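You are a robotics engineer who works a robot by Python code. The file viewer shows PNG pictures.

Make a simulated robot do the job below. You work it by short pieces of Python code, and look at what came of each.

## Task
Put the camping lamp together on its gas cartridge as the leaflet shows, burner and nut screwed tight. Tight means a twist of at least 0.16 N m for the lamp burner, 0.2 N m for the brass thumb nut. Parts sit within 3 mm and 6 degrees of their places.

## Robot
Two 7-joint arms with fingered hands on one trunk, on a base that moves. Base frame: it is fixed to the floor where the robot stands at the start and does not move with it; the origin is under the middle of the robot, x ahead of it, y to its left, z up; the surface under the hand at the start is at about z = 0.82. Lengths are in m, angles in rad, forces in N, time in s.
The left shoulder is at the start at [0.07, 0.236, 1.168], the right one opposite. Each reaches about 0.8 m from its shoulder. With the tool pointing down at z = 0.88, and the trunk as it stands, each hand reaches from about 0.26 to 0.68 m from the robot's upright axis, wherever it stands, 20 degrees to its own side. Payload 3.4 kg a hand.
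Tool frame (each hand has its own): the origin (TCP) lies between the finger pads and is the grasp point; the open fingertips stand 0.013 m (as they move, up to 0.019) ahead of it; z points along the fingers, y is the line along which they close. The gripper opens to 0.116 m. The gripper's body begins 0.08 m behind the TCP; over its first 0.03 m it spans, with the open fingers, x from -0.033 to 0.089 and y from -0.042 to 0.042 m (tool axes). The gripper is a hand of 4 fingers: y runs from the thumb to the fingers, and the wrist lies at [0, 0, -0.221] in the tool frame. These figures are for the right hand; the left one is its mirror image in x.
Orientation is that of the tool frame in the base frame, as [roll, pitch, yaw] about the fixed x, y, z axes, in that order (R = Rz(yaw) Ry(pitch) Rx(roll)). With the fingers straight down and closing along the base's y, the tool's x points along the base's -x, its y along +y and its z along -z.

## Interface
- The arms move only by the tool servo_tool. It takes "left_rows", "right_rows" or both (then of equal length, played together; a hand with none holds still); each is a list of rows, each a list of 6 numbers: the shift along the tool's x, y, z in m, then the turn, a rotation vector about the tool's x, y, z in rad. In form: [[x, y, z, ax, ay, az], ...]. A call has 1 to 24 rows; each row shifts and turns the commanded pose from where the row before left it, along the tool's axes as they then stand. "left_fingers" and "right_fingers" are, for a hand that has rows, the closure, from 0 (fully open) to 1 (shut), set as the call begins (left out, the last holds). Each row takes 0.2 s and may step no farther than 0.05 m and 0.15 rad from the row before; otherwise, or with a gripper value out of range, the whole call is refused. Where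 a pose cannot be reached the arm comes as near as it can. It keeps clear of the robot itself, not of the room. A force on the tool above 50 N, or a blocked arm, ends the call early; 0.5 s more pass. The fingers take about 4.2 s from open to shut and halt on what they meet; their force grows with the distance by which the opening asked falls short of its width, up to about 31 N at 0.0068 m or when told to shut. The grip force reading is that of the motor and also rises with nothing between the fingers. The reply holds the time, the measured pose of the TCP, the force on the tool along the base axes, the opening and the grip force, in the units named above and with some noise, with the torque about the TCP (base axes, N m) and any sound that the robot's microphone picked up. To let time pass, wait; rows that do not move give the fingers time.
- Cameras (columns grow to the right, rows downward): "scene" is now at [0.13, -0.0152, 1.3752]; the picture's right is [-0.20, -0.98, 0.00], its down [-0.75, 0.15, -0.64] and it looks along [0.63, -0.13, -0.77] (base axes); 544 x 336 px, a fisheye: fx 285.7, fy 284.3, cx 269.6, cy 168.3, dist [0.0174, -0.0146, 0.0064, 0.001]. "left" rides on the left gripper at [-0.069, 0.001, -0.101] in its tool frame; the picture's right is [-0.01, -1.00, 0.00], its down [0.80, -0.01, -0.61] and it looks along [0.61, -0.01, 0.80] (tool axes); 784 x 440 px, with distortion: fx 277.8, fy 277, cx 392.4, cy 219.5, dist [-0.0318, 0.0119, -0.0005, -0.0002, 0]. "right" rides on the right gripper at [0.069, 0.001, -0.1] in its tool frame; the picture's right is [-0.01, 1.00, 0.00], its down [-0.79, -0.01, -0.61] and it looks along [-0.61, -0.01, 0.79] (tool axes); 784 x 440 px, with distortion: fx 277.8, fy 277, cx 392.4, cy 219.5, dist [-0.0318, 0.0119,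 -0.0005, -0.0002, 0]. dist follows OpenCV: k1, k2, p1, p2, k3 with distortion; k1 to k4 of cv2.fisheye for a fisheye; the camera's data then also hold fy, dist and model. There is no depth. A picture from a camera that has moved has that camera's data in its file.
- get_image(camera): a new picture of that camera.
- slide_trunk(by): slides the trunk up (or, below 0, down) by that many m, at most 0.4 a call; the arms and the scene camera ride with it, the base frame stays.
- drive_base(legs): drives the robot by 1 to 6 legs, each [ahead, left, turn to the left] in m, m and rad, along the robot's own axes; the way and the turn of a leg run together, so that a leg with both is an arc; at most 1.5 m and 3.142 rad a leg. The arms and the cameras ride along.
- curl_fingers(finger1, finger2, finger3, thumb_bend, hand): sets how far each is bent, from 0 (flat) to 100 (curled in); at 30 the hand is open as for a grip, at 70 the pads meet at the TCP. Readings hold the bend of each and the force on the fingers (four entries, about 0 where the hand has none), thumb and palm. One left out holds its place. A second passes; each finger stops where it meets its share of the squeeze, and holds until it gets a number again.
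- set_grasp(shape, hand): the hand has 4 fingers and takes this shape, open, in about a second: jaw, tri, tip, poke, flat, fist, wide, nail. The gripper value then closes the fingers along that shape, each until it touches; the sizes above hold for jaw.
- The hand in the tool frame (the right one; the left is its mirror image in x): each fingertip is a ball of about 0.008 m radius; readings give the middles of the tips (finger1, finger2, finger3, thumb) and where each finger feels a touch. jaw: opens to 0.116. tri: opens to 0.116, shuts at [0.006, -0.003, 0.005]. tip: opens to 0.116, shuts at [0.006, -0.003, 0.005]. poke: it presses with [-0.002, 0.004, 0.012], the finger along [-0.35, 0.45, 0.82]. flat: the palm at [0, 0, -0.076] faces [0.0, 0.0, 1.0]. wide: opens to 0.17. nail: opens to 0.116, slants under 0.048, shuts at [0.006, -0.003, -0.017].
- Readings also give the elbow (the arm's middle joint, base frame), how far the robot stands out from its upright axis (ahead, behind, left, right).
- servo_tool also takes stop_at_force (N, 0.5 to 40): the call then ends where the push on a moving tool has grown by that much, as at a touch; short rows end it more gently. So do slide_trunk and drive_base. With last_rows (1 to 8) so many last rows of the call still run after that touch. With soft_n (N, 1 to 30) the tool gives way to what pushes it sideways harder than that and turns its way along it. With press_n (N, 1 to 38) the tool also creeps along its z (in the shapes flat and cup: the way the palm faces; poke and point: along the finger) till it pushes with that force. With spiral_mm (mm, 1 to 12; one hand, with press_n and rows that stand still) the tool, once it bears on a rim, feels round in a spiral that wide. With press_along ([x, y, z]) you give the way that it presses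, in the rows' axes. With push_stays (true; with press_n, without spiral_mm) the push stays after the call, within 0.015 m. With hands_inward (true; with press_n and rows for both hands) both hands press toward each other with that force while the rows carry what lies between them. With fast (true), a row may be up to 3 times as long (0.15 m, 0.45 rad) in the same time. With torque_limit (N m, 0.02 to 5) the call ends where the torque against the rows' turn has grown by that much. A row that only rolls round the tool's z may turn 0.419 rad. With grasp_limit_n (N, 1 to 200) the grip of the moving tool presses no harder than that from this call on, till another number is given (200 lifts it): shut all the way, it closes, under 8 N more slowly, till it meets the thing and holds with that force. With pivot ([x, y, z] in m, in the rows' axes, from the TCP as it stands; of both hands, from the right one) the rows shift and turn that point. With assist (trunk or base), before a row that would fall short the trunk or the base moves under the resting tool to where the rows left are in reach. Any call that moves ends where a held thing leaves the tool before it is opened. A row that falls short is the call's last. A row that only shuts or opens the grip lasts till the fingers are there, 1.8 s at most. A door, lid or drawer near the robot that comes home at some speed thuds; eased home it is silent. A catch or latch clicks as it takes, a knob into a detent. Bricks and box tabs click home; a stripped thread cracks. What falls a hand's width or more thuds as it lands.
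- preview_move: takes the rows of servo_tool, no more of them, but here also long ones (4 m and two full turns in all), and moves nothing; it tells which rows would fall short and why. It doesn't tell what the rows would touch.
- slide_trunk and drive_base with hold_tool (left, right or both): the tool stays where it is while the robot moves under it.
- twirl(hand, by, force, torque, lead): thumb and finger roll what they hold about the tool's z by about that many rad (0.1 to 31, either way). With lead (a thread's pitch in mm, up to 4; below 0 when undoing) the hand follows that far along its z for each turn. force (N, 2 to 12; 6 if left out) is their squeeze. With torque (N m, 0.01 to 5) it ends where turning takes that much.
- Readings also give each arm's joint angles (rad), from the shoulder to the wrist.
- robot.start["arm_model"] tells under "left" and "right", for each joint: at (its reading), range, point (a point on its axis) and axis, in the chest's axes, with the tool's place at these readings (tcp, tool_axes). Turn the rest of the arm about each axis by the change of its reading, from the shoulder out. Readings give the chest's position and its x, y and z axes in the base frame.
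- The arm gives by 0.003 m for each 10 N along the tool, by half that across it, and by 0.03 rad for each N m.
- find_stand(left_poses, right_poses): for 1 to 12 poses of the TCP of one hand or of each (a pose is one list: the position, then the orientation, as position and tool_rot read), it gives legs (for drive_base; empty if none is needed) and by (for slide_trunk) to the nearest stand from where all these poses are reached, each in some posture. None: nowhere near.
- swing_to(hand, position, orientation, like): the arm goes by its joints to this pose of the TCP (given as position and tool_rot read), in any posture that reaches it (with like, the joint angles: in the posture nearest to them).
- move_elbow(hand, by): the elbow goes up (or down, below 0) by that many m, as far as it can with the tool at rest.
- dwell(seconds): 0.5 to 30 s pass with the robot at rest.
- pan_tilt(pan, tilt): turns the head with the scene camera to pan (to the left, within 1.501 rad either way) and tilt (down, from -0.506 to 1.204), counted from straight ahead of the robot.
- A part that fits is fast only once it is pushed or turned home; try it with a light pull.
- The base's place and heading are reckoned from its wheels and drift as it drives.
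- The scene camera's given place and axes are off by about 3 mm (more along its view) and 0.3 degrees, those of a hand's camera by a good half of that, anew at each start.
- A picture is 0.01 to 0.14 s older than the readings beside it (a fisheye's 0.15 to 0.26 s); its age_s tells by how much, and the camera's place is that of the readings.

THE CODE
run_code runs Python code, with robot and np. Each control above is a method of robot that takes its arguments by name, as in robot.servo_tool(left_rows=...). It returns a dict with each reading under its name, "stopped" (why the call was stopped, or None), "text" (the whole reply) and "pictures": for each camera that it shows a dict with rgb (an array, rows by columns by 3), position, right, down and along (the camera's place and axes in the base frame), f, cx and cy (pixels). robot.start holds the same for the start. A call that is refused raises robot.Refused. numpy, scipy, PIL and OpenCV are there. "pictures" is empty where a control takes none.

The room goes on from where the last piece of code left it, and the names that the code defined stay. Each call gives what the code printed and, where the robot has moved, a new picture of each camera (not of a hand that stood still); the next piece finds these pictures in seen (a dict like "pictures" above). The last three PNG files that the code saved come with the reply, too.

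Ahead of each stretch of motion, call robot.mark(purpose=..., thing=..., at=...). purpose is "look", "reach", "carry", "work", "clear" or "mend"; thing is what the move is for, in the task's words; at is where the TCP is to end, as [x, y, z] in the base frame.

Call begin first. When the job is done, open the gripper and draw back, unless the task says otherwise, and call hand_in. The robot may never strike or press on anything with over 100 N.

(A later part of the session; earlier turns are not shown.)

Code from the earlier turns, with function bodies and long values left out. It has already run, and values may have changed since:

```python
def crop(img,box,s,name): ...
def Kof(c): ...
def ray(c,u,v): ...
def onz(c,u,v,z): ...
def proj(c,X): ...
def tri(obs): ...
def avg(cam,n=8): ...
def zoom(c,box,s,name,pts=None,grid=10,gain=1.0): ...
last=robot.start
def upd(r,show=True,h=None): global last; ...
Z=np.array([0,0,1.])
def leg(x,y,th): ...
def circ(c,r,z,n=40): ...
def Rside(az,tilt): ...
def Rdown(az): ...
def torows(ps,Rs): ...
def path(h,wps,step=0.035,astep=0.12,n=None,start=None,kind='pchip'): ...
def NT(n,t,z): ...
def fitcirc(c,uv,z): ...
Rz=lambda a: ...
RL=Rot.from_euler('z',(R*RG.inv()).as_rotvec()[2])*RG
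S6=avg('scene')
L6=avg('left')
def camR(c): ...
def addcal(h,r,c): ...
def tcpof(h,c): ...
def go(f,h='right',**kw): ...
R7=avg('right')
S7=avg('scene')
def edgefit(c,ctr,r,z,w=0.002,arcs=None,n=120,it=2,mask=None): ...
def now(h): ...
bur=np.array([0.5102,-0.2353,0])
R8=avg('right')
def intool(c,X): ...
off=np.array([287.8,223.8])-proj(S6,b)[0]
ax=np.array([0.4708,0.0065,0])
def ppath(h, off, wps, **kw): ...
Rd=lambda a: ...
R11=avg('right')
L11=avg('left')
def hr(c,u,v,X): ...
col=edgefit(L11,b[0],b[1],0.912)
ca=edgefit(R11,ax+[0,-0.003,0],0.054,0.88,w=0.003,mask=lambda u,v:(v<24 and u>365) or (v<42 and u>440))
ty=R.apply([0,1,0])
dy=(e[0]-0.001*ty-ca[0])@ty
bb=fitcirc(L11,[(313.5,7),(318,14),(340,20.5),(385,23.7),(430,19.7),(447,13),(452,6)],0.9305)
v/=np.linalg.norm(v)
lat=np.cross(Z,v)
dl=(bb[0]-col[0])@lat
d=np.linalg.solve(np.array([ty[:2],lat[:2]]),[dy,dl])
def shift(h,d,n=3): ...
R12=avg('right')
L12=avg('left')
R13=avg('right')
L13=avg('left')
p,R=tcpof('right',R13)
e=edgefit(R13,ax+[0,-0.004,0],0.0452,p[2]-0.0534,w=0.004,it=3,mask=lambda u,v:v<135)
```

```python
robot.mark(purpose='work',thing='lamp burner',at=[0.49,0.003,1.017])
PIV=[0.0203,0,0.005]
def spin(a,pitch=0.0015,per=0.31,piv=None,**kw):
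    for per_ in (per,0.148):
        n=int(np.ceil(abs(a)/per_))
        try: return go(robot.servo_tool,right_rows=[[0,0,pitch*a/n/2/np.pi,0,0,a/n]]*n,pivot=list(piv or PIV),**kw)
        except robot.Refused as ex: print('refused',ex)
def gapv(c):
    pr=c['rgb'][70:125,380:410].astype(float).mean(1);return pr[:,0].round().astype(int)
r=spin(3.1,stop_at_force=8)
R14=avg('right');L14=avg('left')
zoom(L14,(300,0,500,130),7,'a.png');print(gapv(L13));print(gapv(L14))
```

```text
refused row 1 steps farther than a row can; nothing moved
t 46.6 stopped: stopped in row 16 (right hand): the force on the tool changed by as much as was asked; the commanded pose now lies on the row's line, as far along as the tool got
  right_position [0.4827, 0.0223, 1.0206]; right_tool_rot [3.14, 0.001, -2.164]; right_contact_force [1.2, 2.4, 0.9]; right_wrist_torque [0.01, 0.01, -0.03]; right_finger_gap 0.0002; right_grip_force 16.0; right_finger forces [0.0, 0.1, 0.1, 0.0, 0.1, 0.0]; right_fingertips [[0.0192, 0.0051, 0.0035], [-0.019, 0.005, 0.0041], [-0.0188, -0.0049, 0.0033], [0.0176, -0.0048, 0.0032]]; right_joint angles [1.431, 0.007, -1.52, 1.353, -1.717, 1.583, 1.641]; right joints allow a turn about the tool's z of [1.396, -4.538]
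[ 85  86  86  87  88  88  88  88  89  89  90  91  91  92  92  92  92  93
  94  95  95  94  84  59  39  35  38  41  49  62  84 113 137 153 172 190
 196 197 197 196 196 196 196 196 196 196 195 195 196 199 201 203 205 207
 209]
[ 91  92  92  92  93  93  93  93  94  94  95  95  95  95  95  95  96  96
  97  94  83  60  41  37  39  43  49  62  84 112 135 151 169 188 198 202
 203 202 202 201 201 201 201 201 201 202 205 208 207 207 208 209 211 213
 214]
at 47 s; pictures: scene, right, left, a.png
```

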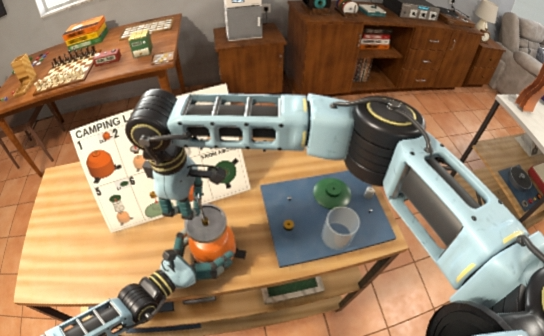

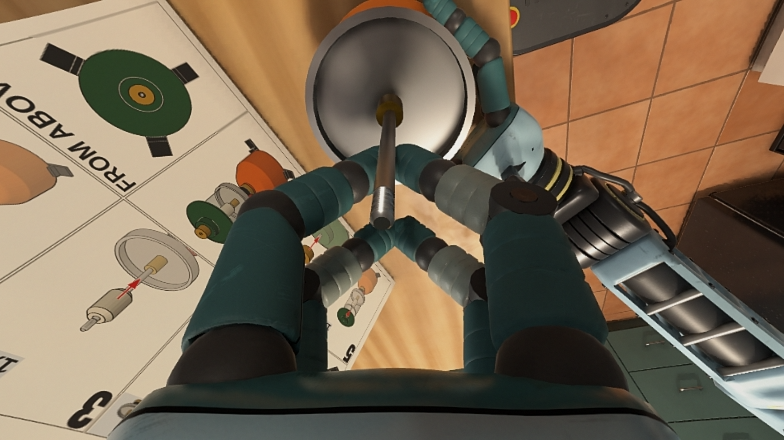

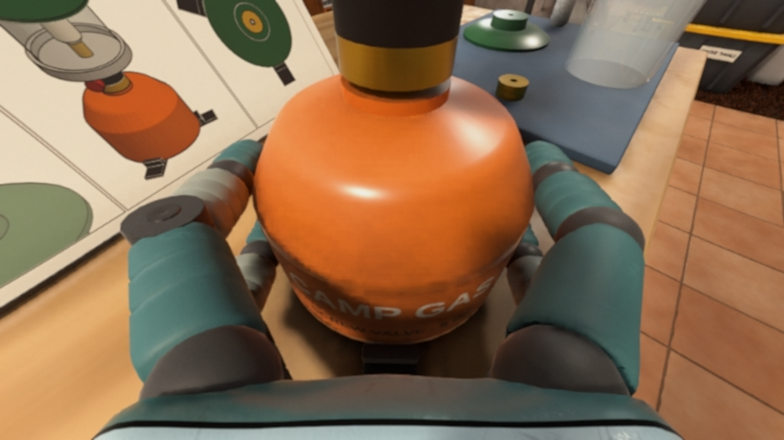

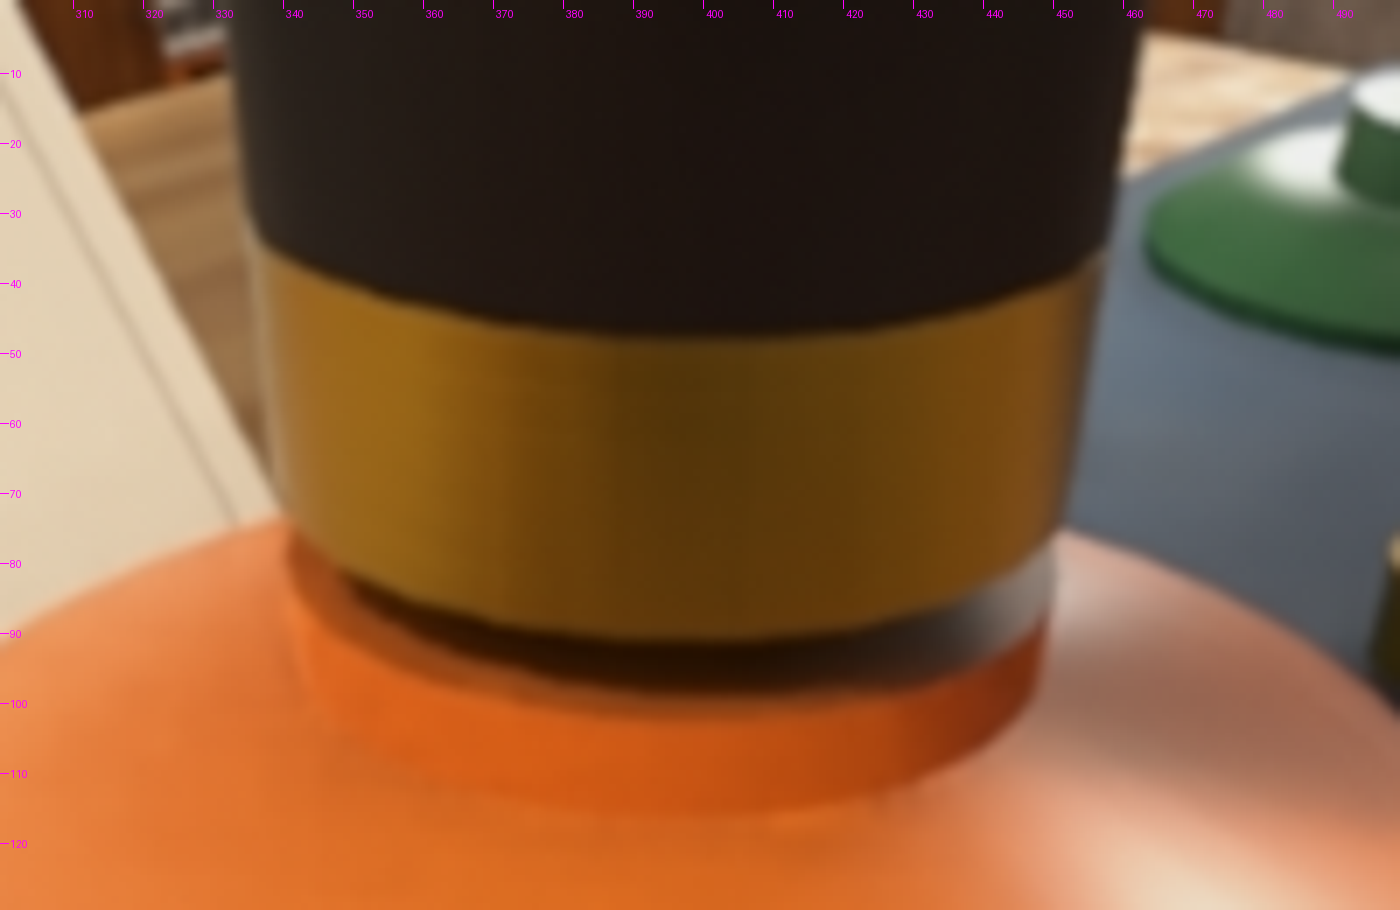

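```python
print({k:v for k,v in last.items() if k.startswith('left') or k.startswith('chest')})
S14=avg('scene')
kn,_=tri([(L6,475,48),(S6,291.5-off[0],205-off[1])]);print(kn,kn-bur,np.degrees(np.arctan2(*(kn-bur)[1::-1])))
p,R=tcpof('right',R14)
b=fitcirc(R14,[(306,90),(476,90),(390,7.5),(330,155)],0.9652);e=edgefit(R14,b[0],b[1],0.9652,w=0.003,it=3,mask=lambda u,v:v<135);print(p,e,intool(R14,e[0]))
zoom(S14,(150,180,260,290),10,'a.png')
zoom(R14,(280,0,600,260),5,'b.png',grid=20)
zoom(R13,(220,0,540,260),5,'c.png',grid=20)
```

```text
{'left_position': [0.4701, 0.0099, 0.8634], 'left_tool_rot': [3.095, 1.349, 1.946], 'left_contact_force': [-0.6, -1.3, -0.1], 'left_wrist_torque': [0.22, -0.01, 0.02], 'left_finger_gap': 0.1032, 'left_grip_force': 25.1, 'left_shape': 'wide', 'left_bend': [36.0, 37.0, 35.0, 34.0], 'left_finger forces': [24.6, 23.4, 23.0, 0.1, 25.5, 0.0], 'left_fingertips': [[-0.0188, 0.0567, 0.0044], [0.0186, 0.0562, 0.0058], [0.0185, -0.0594, 0.0052], [-0.0196, -0.0599, 0.0046]], 'left_joint angles': [0.141, 0.815, -1.054, 1.702, -2.456, -0.264, -1.689], 'left_elbow': [0.2665, 0.44, 1.0741], 'chest position': [0.0412, 0.0724, 1.2774], 'chest axes': [[0.9572, -0.2894, -0.0024], [0.2894, 0.9572, -0.0017], [0.0028, 0.0009, 1.0]], "left joints allow a turn about the tool's z of": [1.571, -5.061], 'left_mean force': [0.35, -1.05, 2.55], 'left_touch': [[-0.0182, 0.0525, 0.0033], [0.0185, 0.0518, 0.0065], [0.0176, -0.0552, 0.0049], [-0.0165, -0.056, 0.0029]]}
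[ 0.4825 -0.2243  0.8515] [-0.0277  0.011   0.8515] 158.4025582691942
[0.4829 0.0217 1.0208] (array([0.4697, 0.0007, 0.9652]), np.float64(0.046138039228656585), np.float64(5.1369499631241655e-05), 70) [ 0.0248 -0.0008  0.0556]
at 47 s; pictures: a.png, b.png, c.png
```

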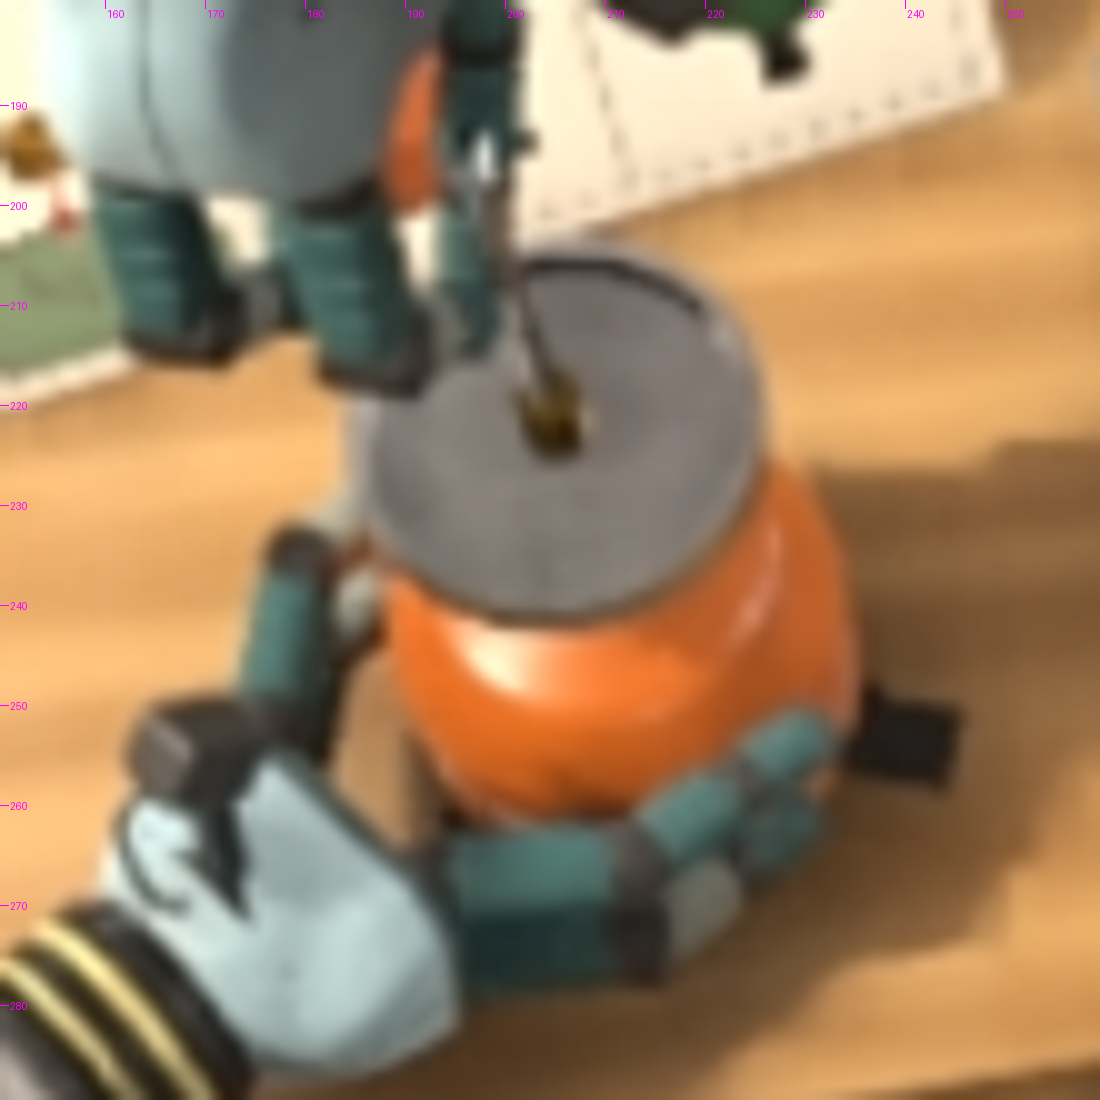

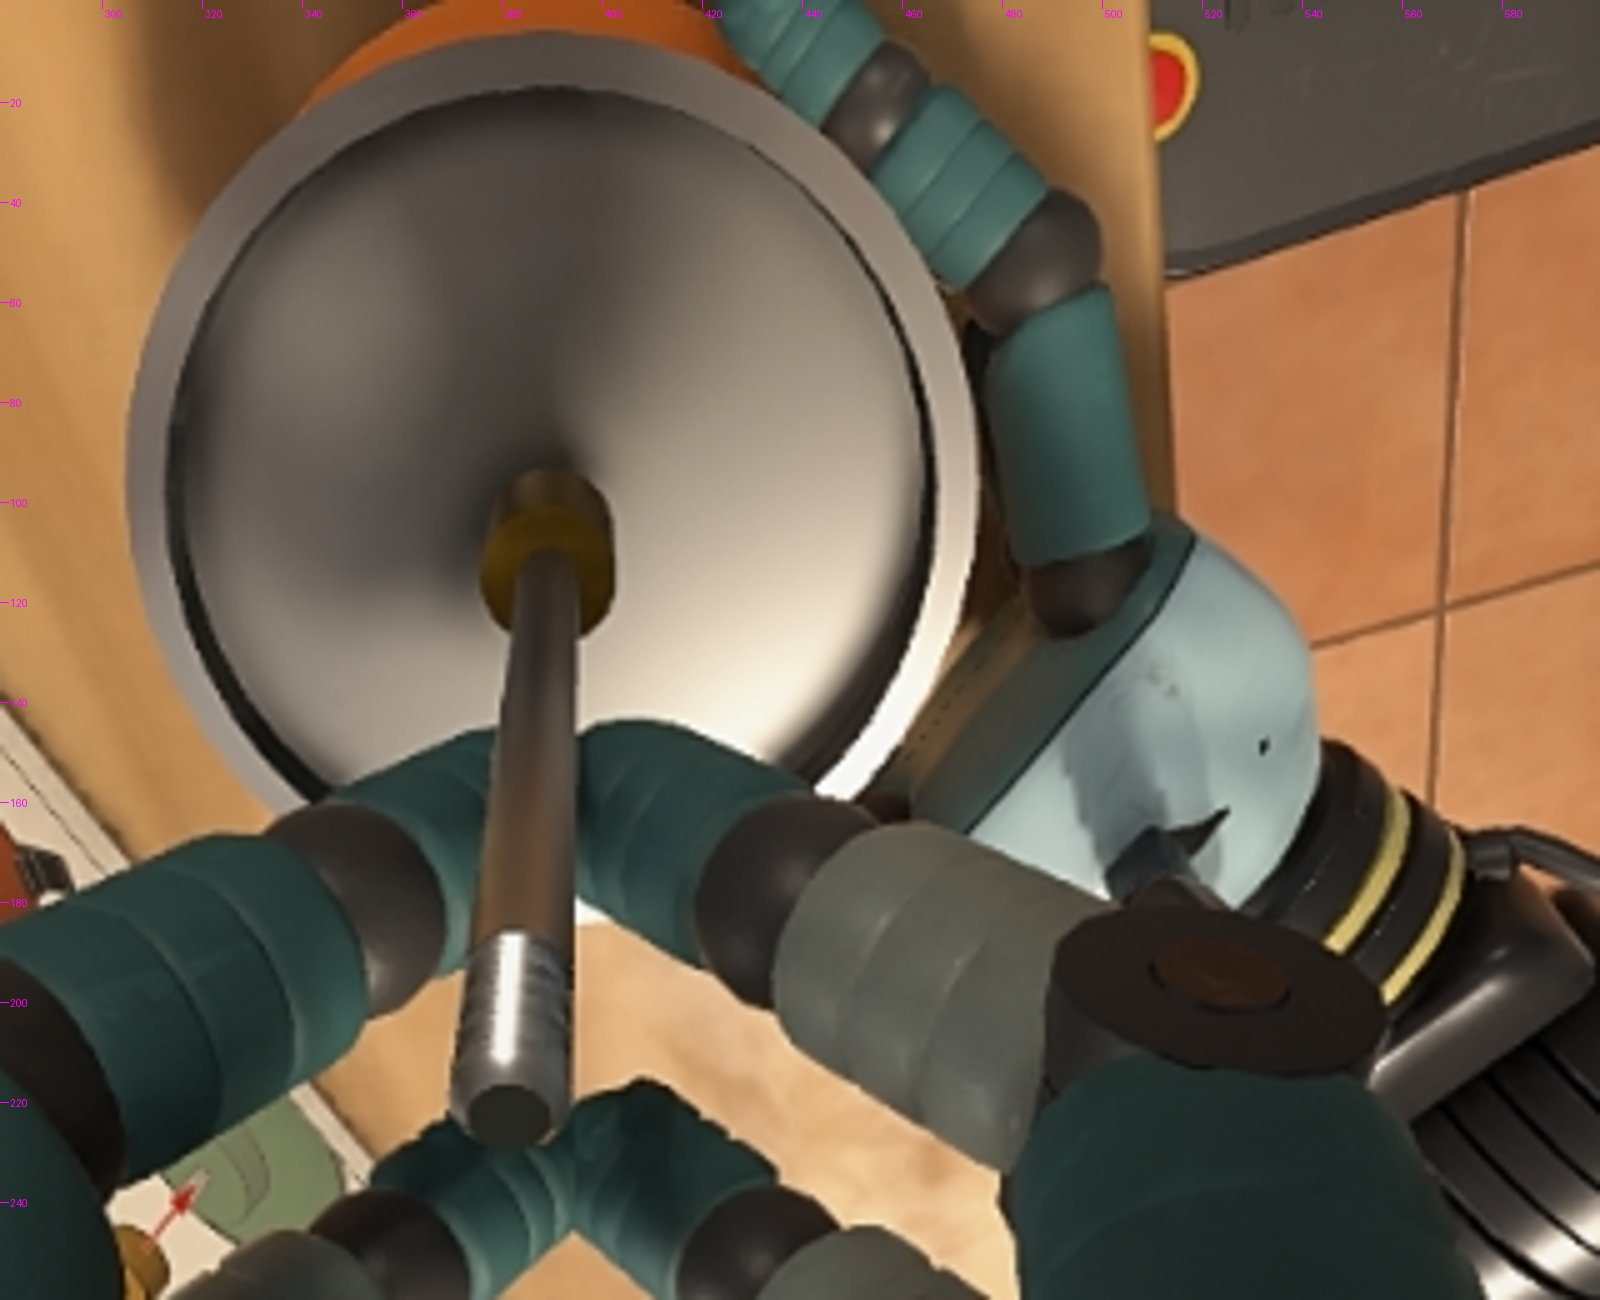

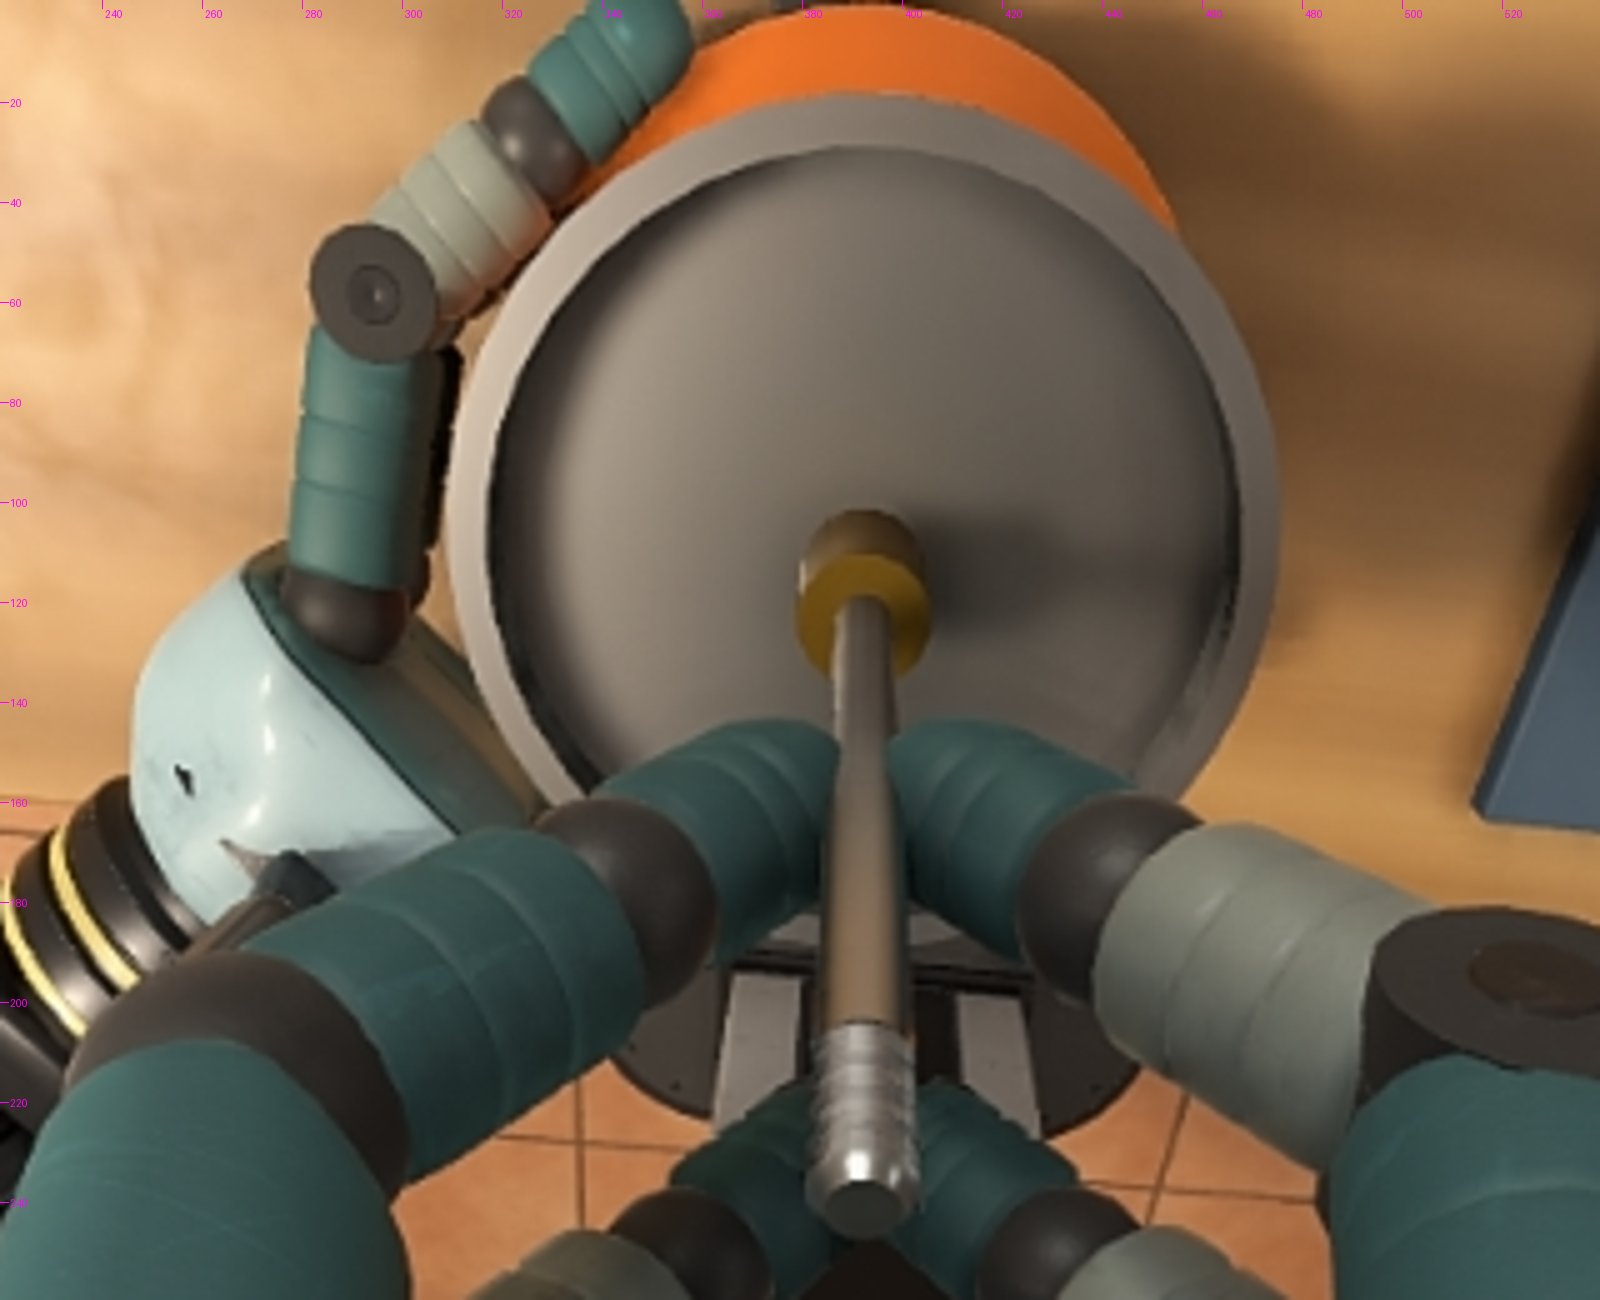

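```python
def boxpts(lo,hi,n=12):
    out=[]
    for k in range(3):
        for a in (0,1):
            for b in (0,1):
                for s in np.linspace(0,1,n):
                    t=np.roll([s,a,b],k);out.append(np.array(lo)+t*(np.array(hi)-np.array(lo)))
    return np.array(out)
p,R=tcpof('right',R7)
zoom(S7,(255,70,355,190),10,'a.png',proj(S7,p+R.apply(boxpts([-0.033,-0.042,-0.11],[0.089,0.042,-0.08])))+off)
p,R=tcpof('right',R14)
zoom(S14,(130,110,240,230),10,'b.png',proj(S14,p+R.apply(boxpts([-0.033,-0.042,-0.11],[0.089,0.042,-0.08])))+off)
zoom(S6,(140,205,260,310),10,'c.png',proj(S6,np.vstack([circ(ax,0.045,0.96,80),circ(ax,0.075,0.96,80),L6['position']]))+off)
```

```text
at 47 s; pictures: a.png, b.png, c.png
```

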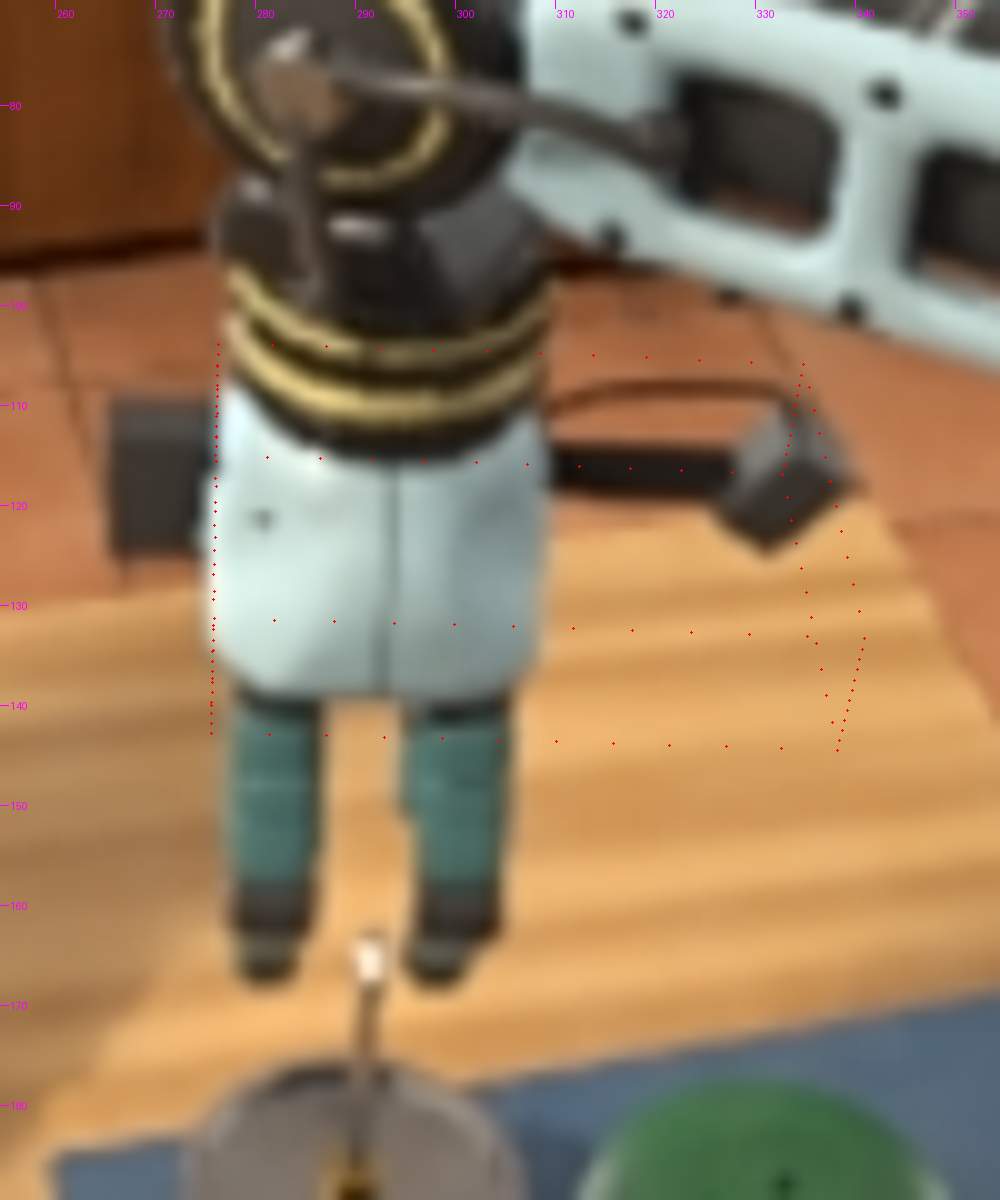

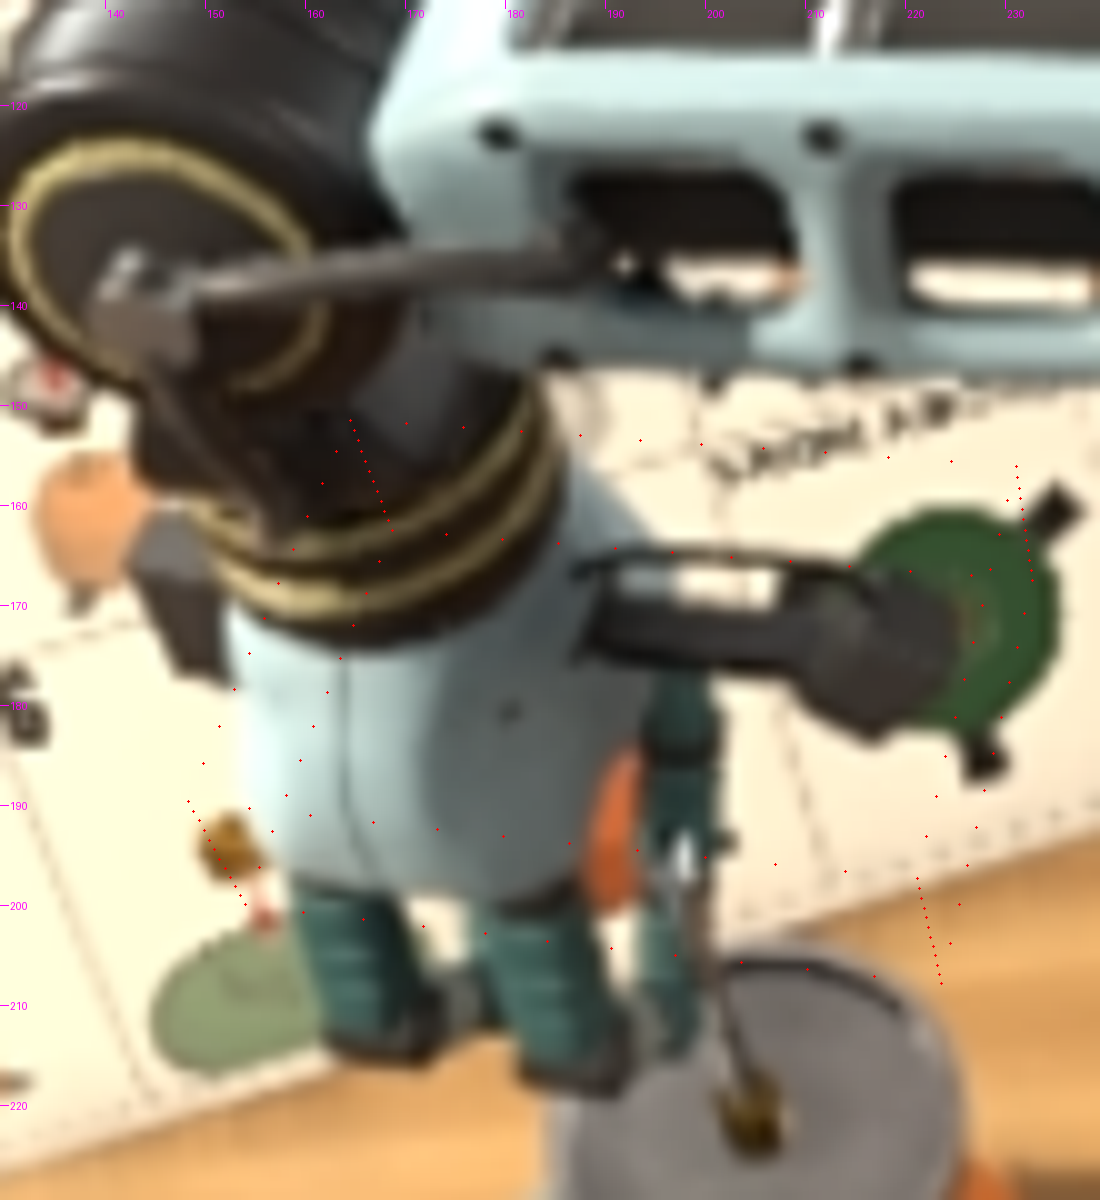

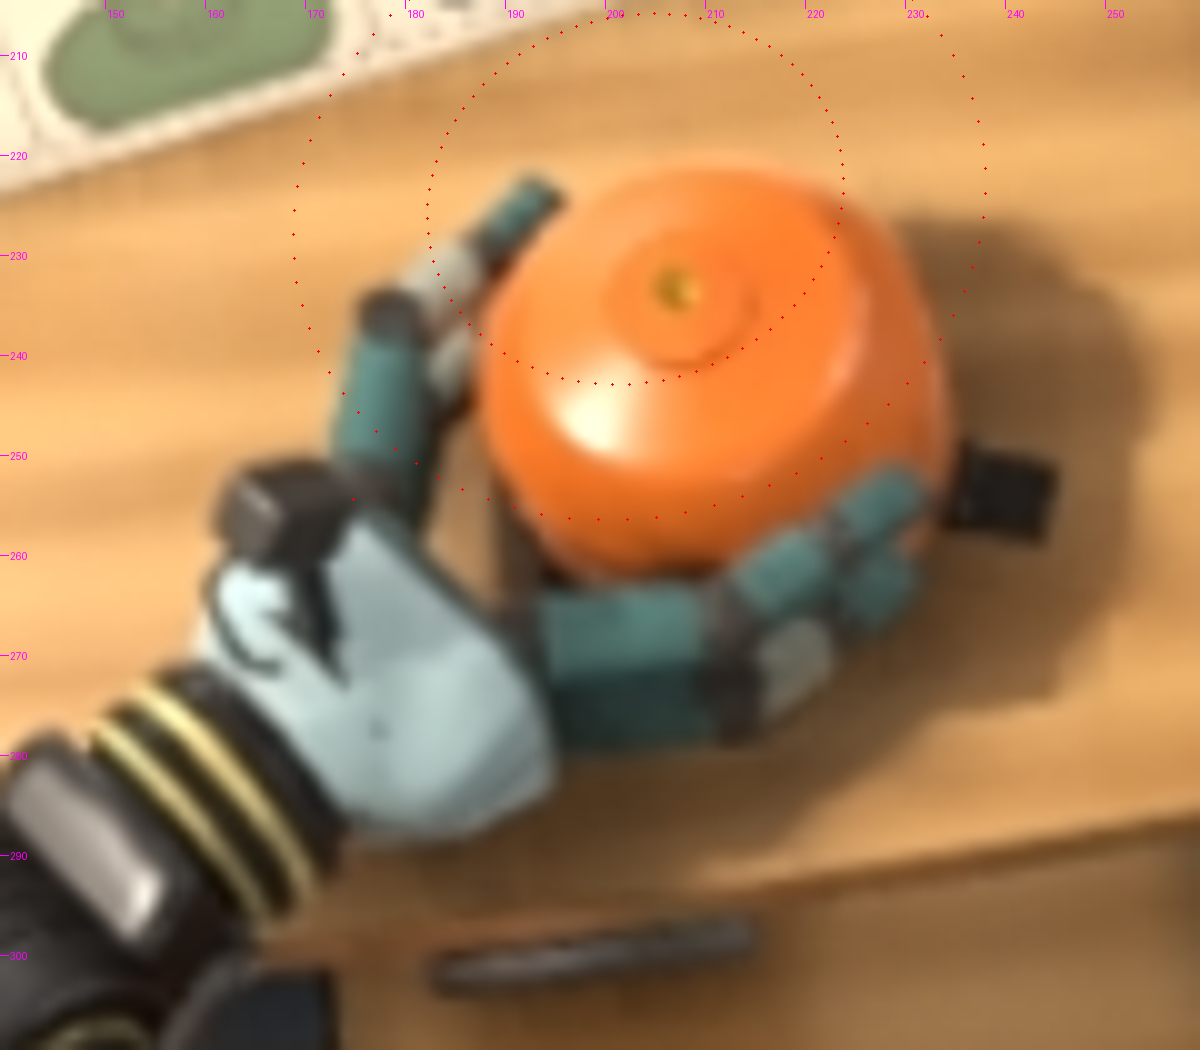

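```python
def dish(c,guess,z,mask=None,r0=0.0452,w=0.004):
    e=edgefit(c,guess,r0,z,w=w,it=3,mask=mask);k=r0/e[1];return c['position']+(e[0]-c['position'])*k,e[2],e[3]
m135=lambda u,v:v<135
for c,g,z,tip in ((R8,bur,0.881,(393.7,245.8)),(R13,[0.4706,0.003],0.965,(392.6,241.3)),(R14,[0.4695,0.0003],0.967,(381.5,222.5))):
    d=dish(c,g,z,m135);print(d,onz(c,*tip,d[0][2]+0.1015)-d[0])
print(tcpof('left',L13)[0],tcpof('left',L14)[0],(tcpof('left',L14)[1]*RL.inv()).as_rotvec(),(tcpof('left',L13)[1]*RL.inv()).as_rotvec())
F=np.array([-0.019,0,0.005]);TH=np.radians(24)
Rt=lambda a:Rside(np.radians(a),np.pi/2-TH)
print('up in tool',Rt(170).inv().apply(Z))
ax=np.array([0.4695,0.001,0])
def arc(a0,a1,z0,z1,n,ctr=None,start=None):
    ctr=ax if ctr is None else ctr
    Rs=[Rt(a) for a in np.linspace(a0,a1,n+1)];ps=[np.r_[ctr[:2],z]-R.apply(F) for R,z in zip(Rs,np.linspace(z0,z1,n+1))];return ps,Rs
p,R=now('right')
for a0 in (170,185,200):
    ps,Rs=arc(a0,10,0.9595,0.959,12)
    print(a0,robot.preview_move(right_rows=torows([p,ps[0]+0.055*Z]+ps,[R,Rs[0]]+Rs))['text'])
```

```text
(array([ 0.5093, -0.2344,  0.8805]), np.float64(4.459829864016801e-05), 67) [ 0.0002 -0.0003  0.1015]
(array([0.4707, 0.003 , 0.9657]), np.float64(4.3766780680729034e-05), 64) [ 0.0003 -0.0004  0.1015]
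(array([0.4691, 0.    , 0.9684]), np.float64(5.039242098455951e-05), 70) [-0.0003 -0.0031  0.1015]
[0.4699 0.0121 0.8614] [0.4685 0.0113 0.8636] [ 0.0142 -0.0052 -0.0004] [0.001  0.0012 0.0007]
up in tool [-0.4067  0.     -0.9135]
170 every row is in reach
right fingertips at the last pose, as now bent (base frame): [[0.433, -0.001, 0.942], [0.467, 0.005, 0.958], [0.469, -0.004, 0.958], [0.435, -0.011, 0.944]]
185 right hand would fall short: row 2, 3 (row 2: the arm would meet the robot's body; short by 0.024 m and 0.0 rad; another posture of the arm reaches the last pose; with assist the robot looks for a place from which the rows are in reach)
right fingertips at the last pose, as now bent (base frame): [[0.433, -0.001, 0.943], [0.467, 0.005, 0.958], [0.469, -0.004, 0.958], [0.435, -0.011, 0.944]]
200 right hand would fall short: row 2, 3, 4 (row 2: joint 2 at its end (1 is at the shoulder); short by 0.055 m and 0.0 rad; another posture of the arm reaches the last pose; with assist the robot looks for a place from which the rows are in reach)
right fingertips at the last pose, as now bent (base frame): [[0.433, -0.001, 0.943], [0.467, 0.005, 0.959], [0.469, -0.005, 0.959], [0.435, -0.011, 0.945]]
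at 47 s; pictures: scene
```

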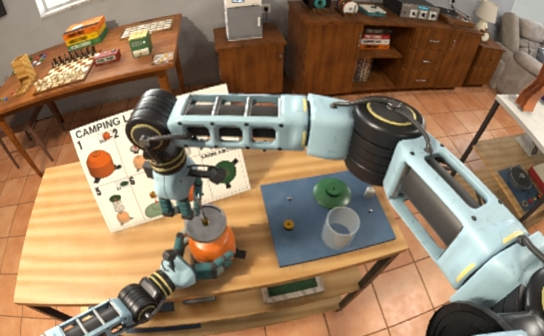

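```python
robot.mark(purpose='mend',thing='lamp burner',at=[0.488,-0.003,0.956])
ax=np.array([0.4705,0.003,0])
p,R=now('right');zF=(p+R.apply(F))[2]
rows=[[0]*6]*2+ppath('right',F,[(ax+(zF-0.002)*Z,Rt(160))],astep=0.125)
lr=path('left',[([0.4695,0.012,0.8598],RL)],n=6);lr=[[0]*6]*2+lr+[[0]*6]*(len(rows)-8)
r=go(robot.servo_tool,right_rows=rows,left_rows=lr,right_fingers=0.13)
print(r['left_position'],r['left_tool_rot'],r.get('left_mean force'),r['left_wrist_torque'])
R15=avg('right');L15=avg('left');S15=avg('scene')
p,R=tcpof('right',R15);print(p+R.apply(F),(tcpof('left',L15)[1]*RL.inv()).as_rotvec())
zoom(R15,(240,80,540,380),4,'a.png',proj(R15,np.vstack([circ(ax,0.0452,0.9655),ax+1.067*Z])),grid=20)
```

```text
t 52.8 stopped: None
  right_position [0.4877, -0.0045, 1.0099]; right_tool_rot [-3.141, 0.42, -0.343]; right_contact_force [0.1, 0.1, -0.2]; right_wrist_torque [0.04, 0.01, -0.01]; right_finger_gap 0.101; right_grip_force 0.0; right_finger forces [0.0, 0.0, 0.1, 0.1, 0.0, 0.0]; right_fingertips [[0.0191, 0.0587, 0.004], [-0.0191, 0.0575, 0.0051], [-0.0193, -0.0588, 0.0051], [0.0193, -0.0578, 0.0054]]; right_joint angles [1.377, -0.131, -1.45, 0.791, -1.459, 1.772, -0.578]; right joints allow a turn about the tool's z of [3.491, -2.269]
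[0.4704, 0.0112, 0.8603] [-3.124, 1.367, 2.005] None [0.01, 0.13, -0.02]
[0.4692 0.0019 1.0123] [-0.0066 -0.0022 -0.0022]
at 53 s; pictures: scene, right, left, a.png
```

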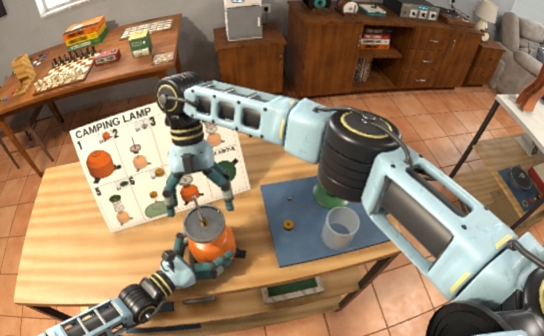

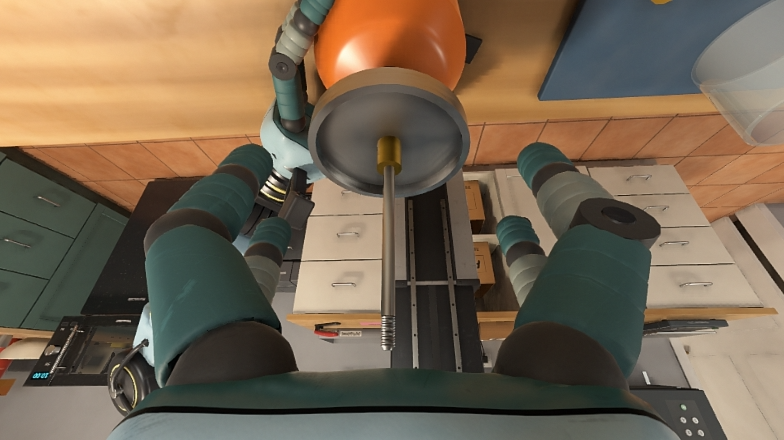

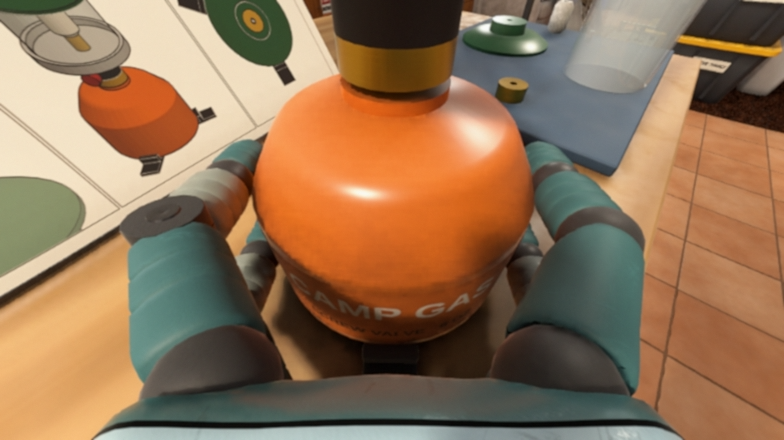

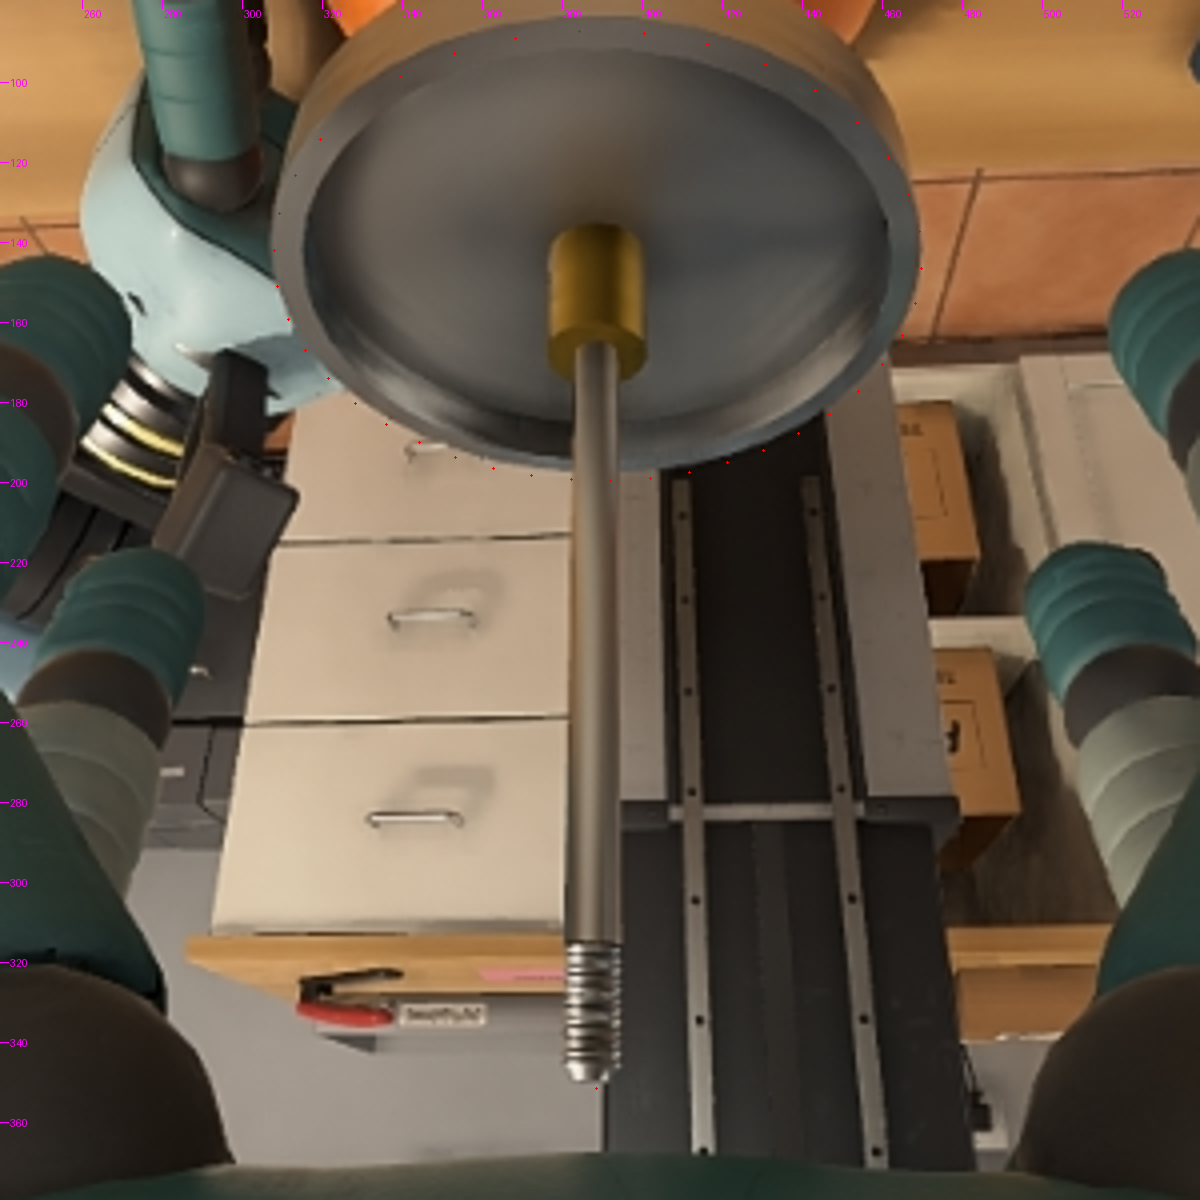

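```python
def dishpts(c,uv,r0=0.0452,z=0.965):
    e=fitcirc(c,uv,z);return c['position']+(e[0]-c['position'])*r0/e[1]
g=dishpts(R15,[(307.3,140),(469.5,140),(388,83.5),(400,196.7),(340,96),(440,97)]);print(g)
d=dish(R15,g,g[2],w=0.0015);print(d)
ax=np.r_[d[0][:2],0];zr=d[0][2]-0.006
print(np.linalg.norm(ax-[0.4705,0.003,0]));assert np.linalg.norm(ax-[0.4705,0.003,0])<0.004
r=go(robot.servo_tool,right_rows=ppath('right',F,[(ax+0.985*Z,Rt(160)),(ax+zr*Z,Rt(160))],step=0.008),stop_at_force=6)
R16=avg('right');p,R=tcpof('right',R16);print(p+R.apply(F))
zoom(R16,(220,80,560,380),4,'a.png',proj(R16,np.vstack([circ(ax,0.0452,zr+0.006),p+R.apply(last['right_fingertips'])])),grid=20)
```

```text
[0.471  0.0031 0.9638]
(array([0.4717, 0.0028, 0.9645]), np.float64(7.474671531975535e-05), 117)
0.0011855669077395525
t 55.8 stopped: None
  right_position [0.4916, -0.0031, 0.9553]; right_tool_rot [-3.141, 0.42, -0.343]; right_contact_force [0.6, 0.4, 0.3]; right_wrist_torque [0.01, 0.03, -0.01]; right_finger_gap 0.101; right_grip_force 0.1; right_finger forces [0.1, 0.0, 0.1, 0.0, 0.0, 0.0]; right_fingertips [[0.0191, 0.0587, 0.004], [-0.0191, 0.0575, 0.0051], [-0.0193, -0.0588, 0.0051], [0.0193, -0.0578, 0.0054]]; right_joint angles [1.3, -0.216, -1.503, 0.606, -1.503, 1.691, -0.693]; right joints allow a turn about the tool's z of [3.665, -2.269]
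[0.472  0.0029 0.9592]
at 56 s; pictures: scene, right, a.png
```

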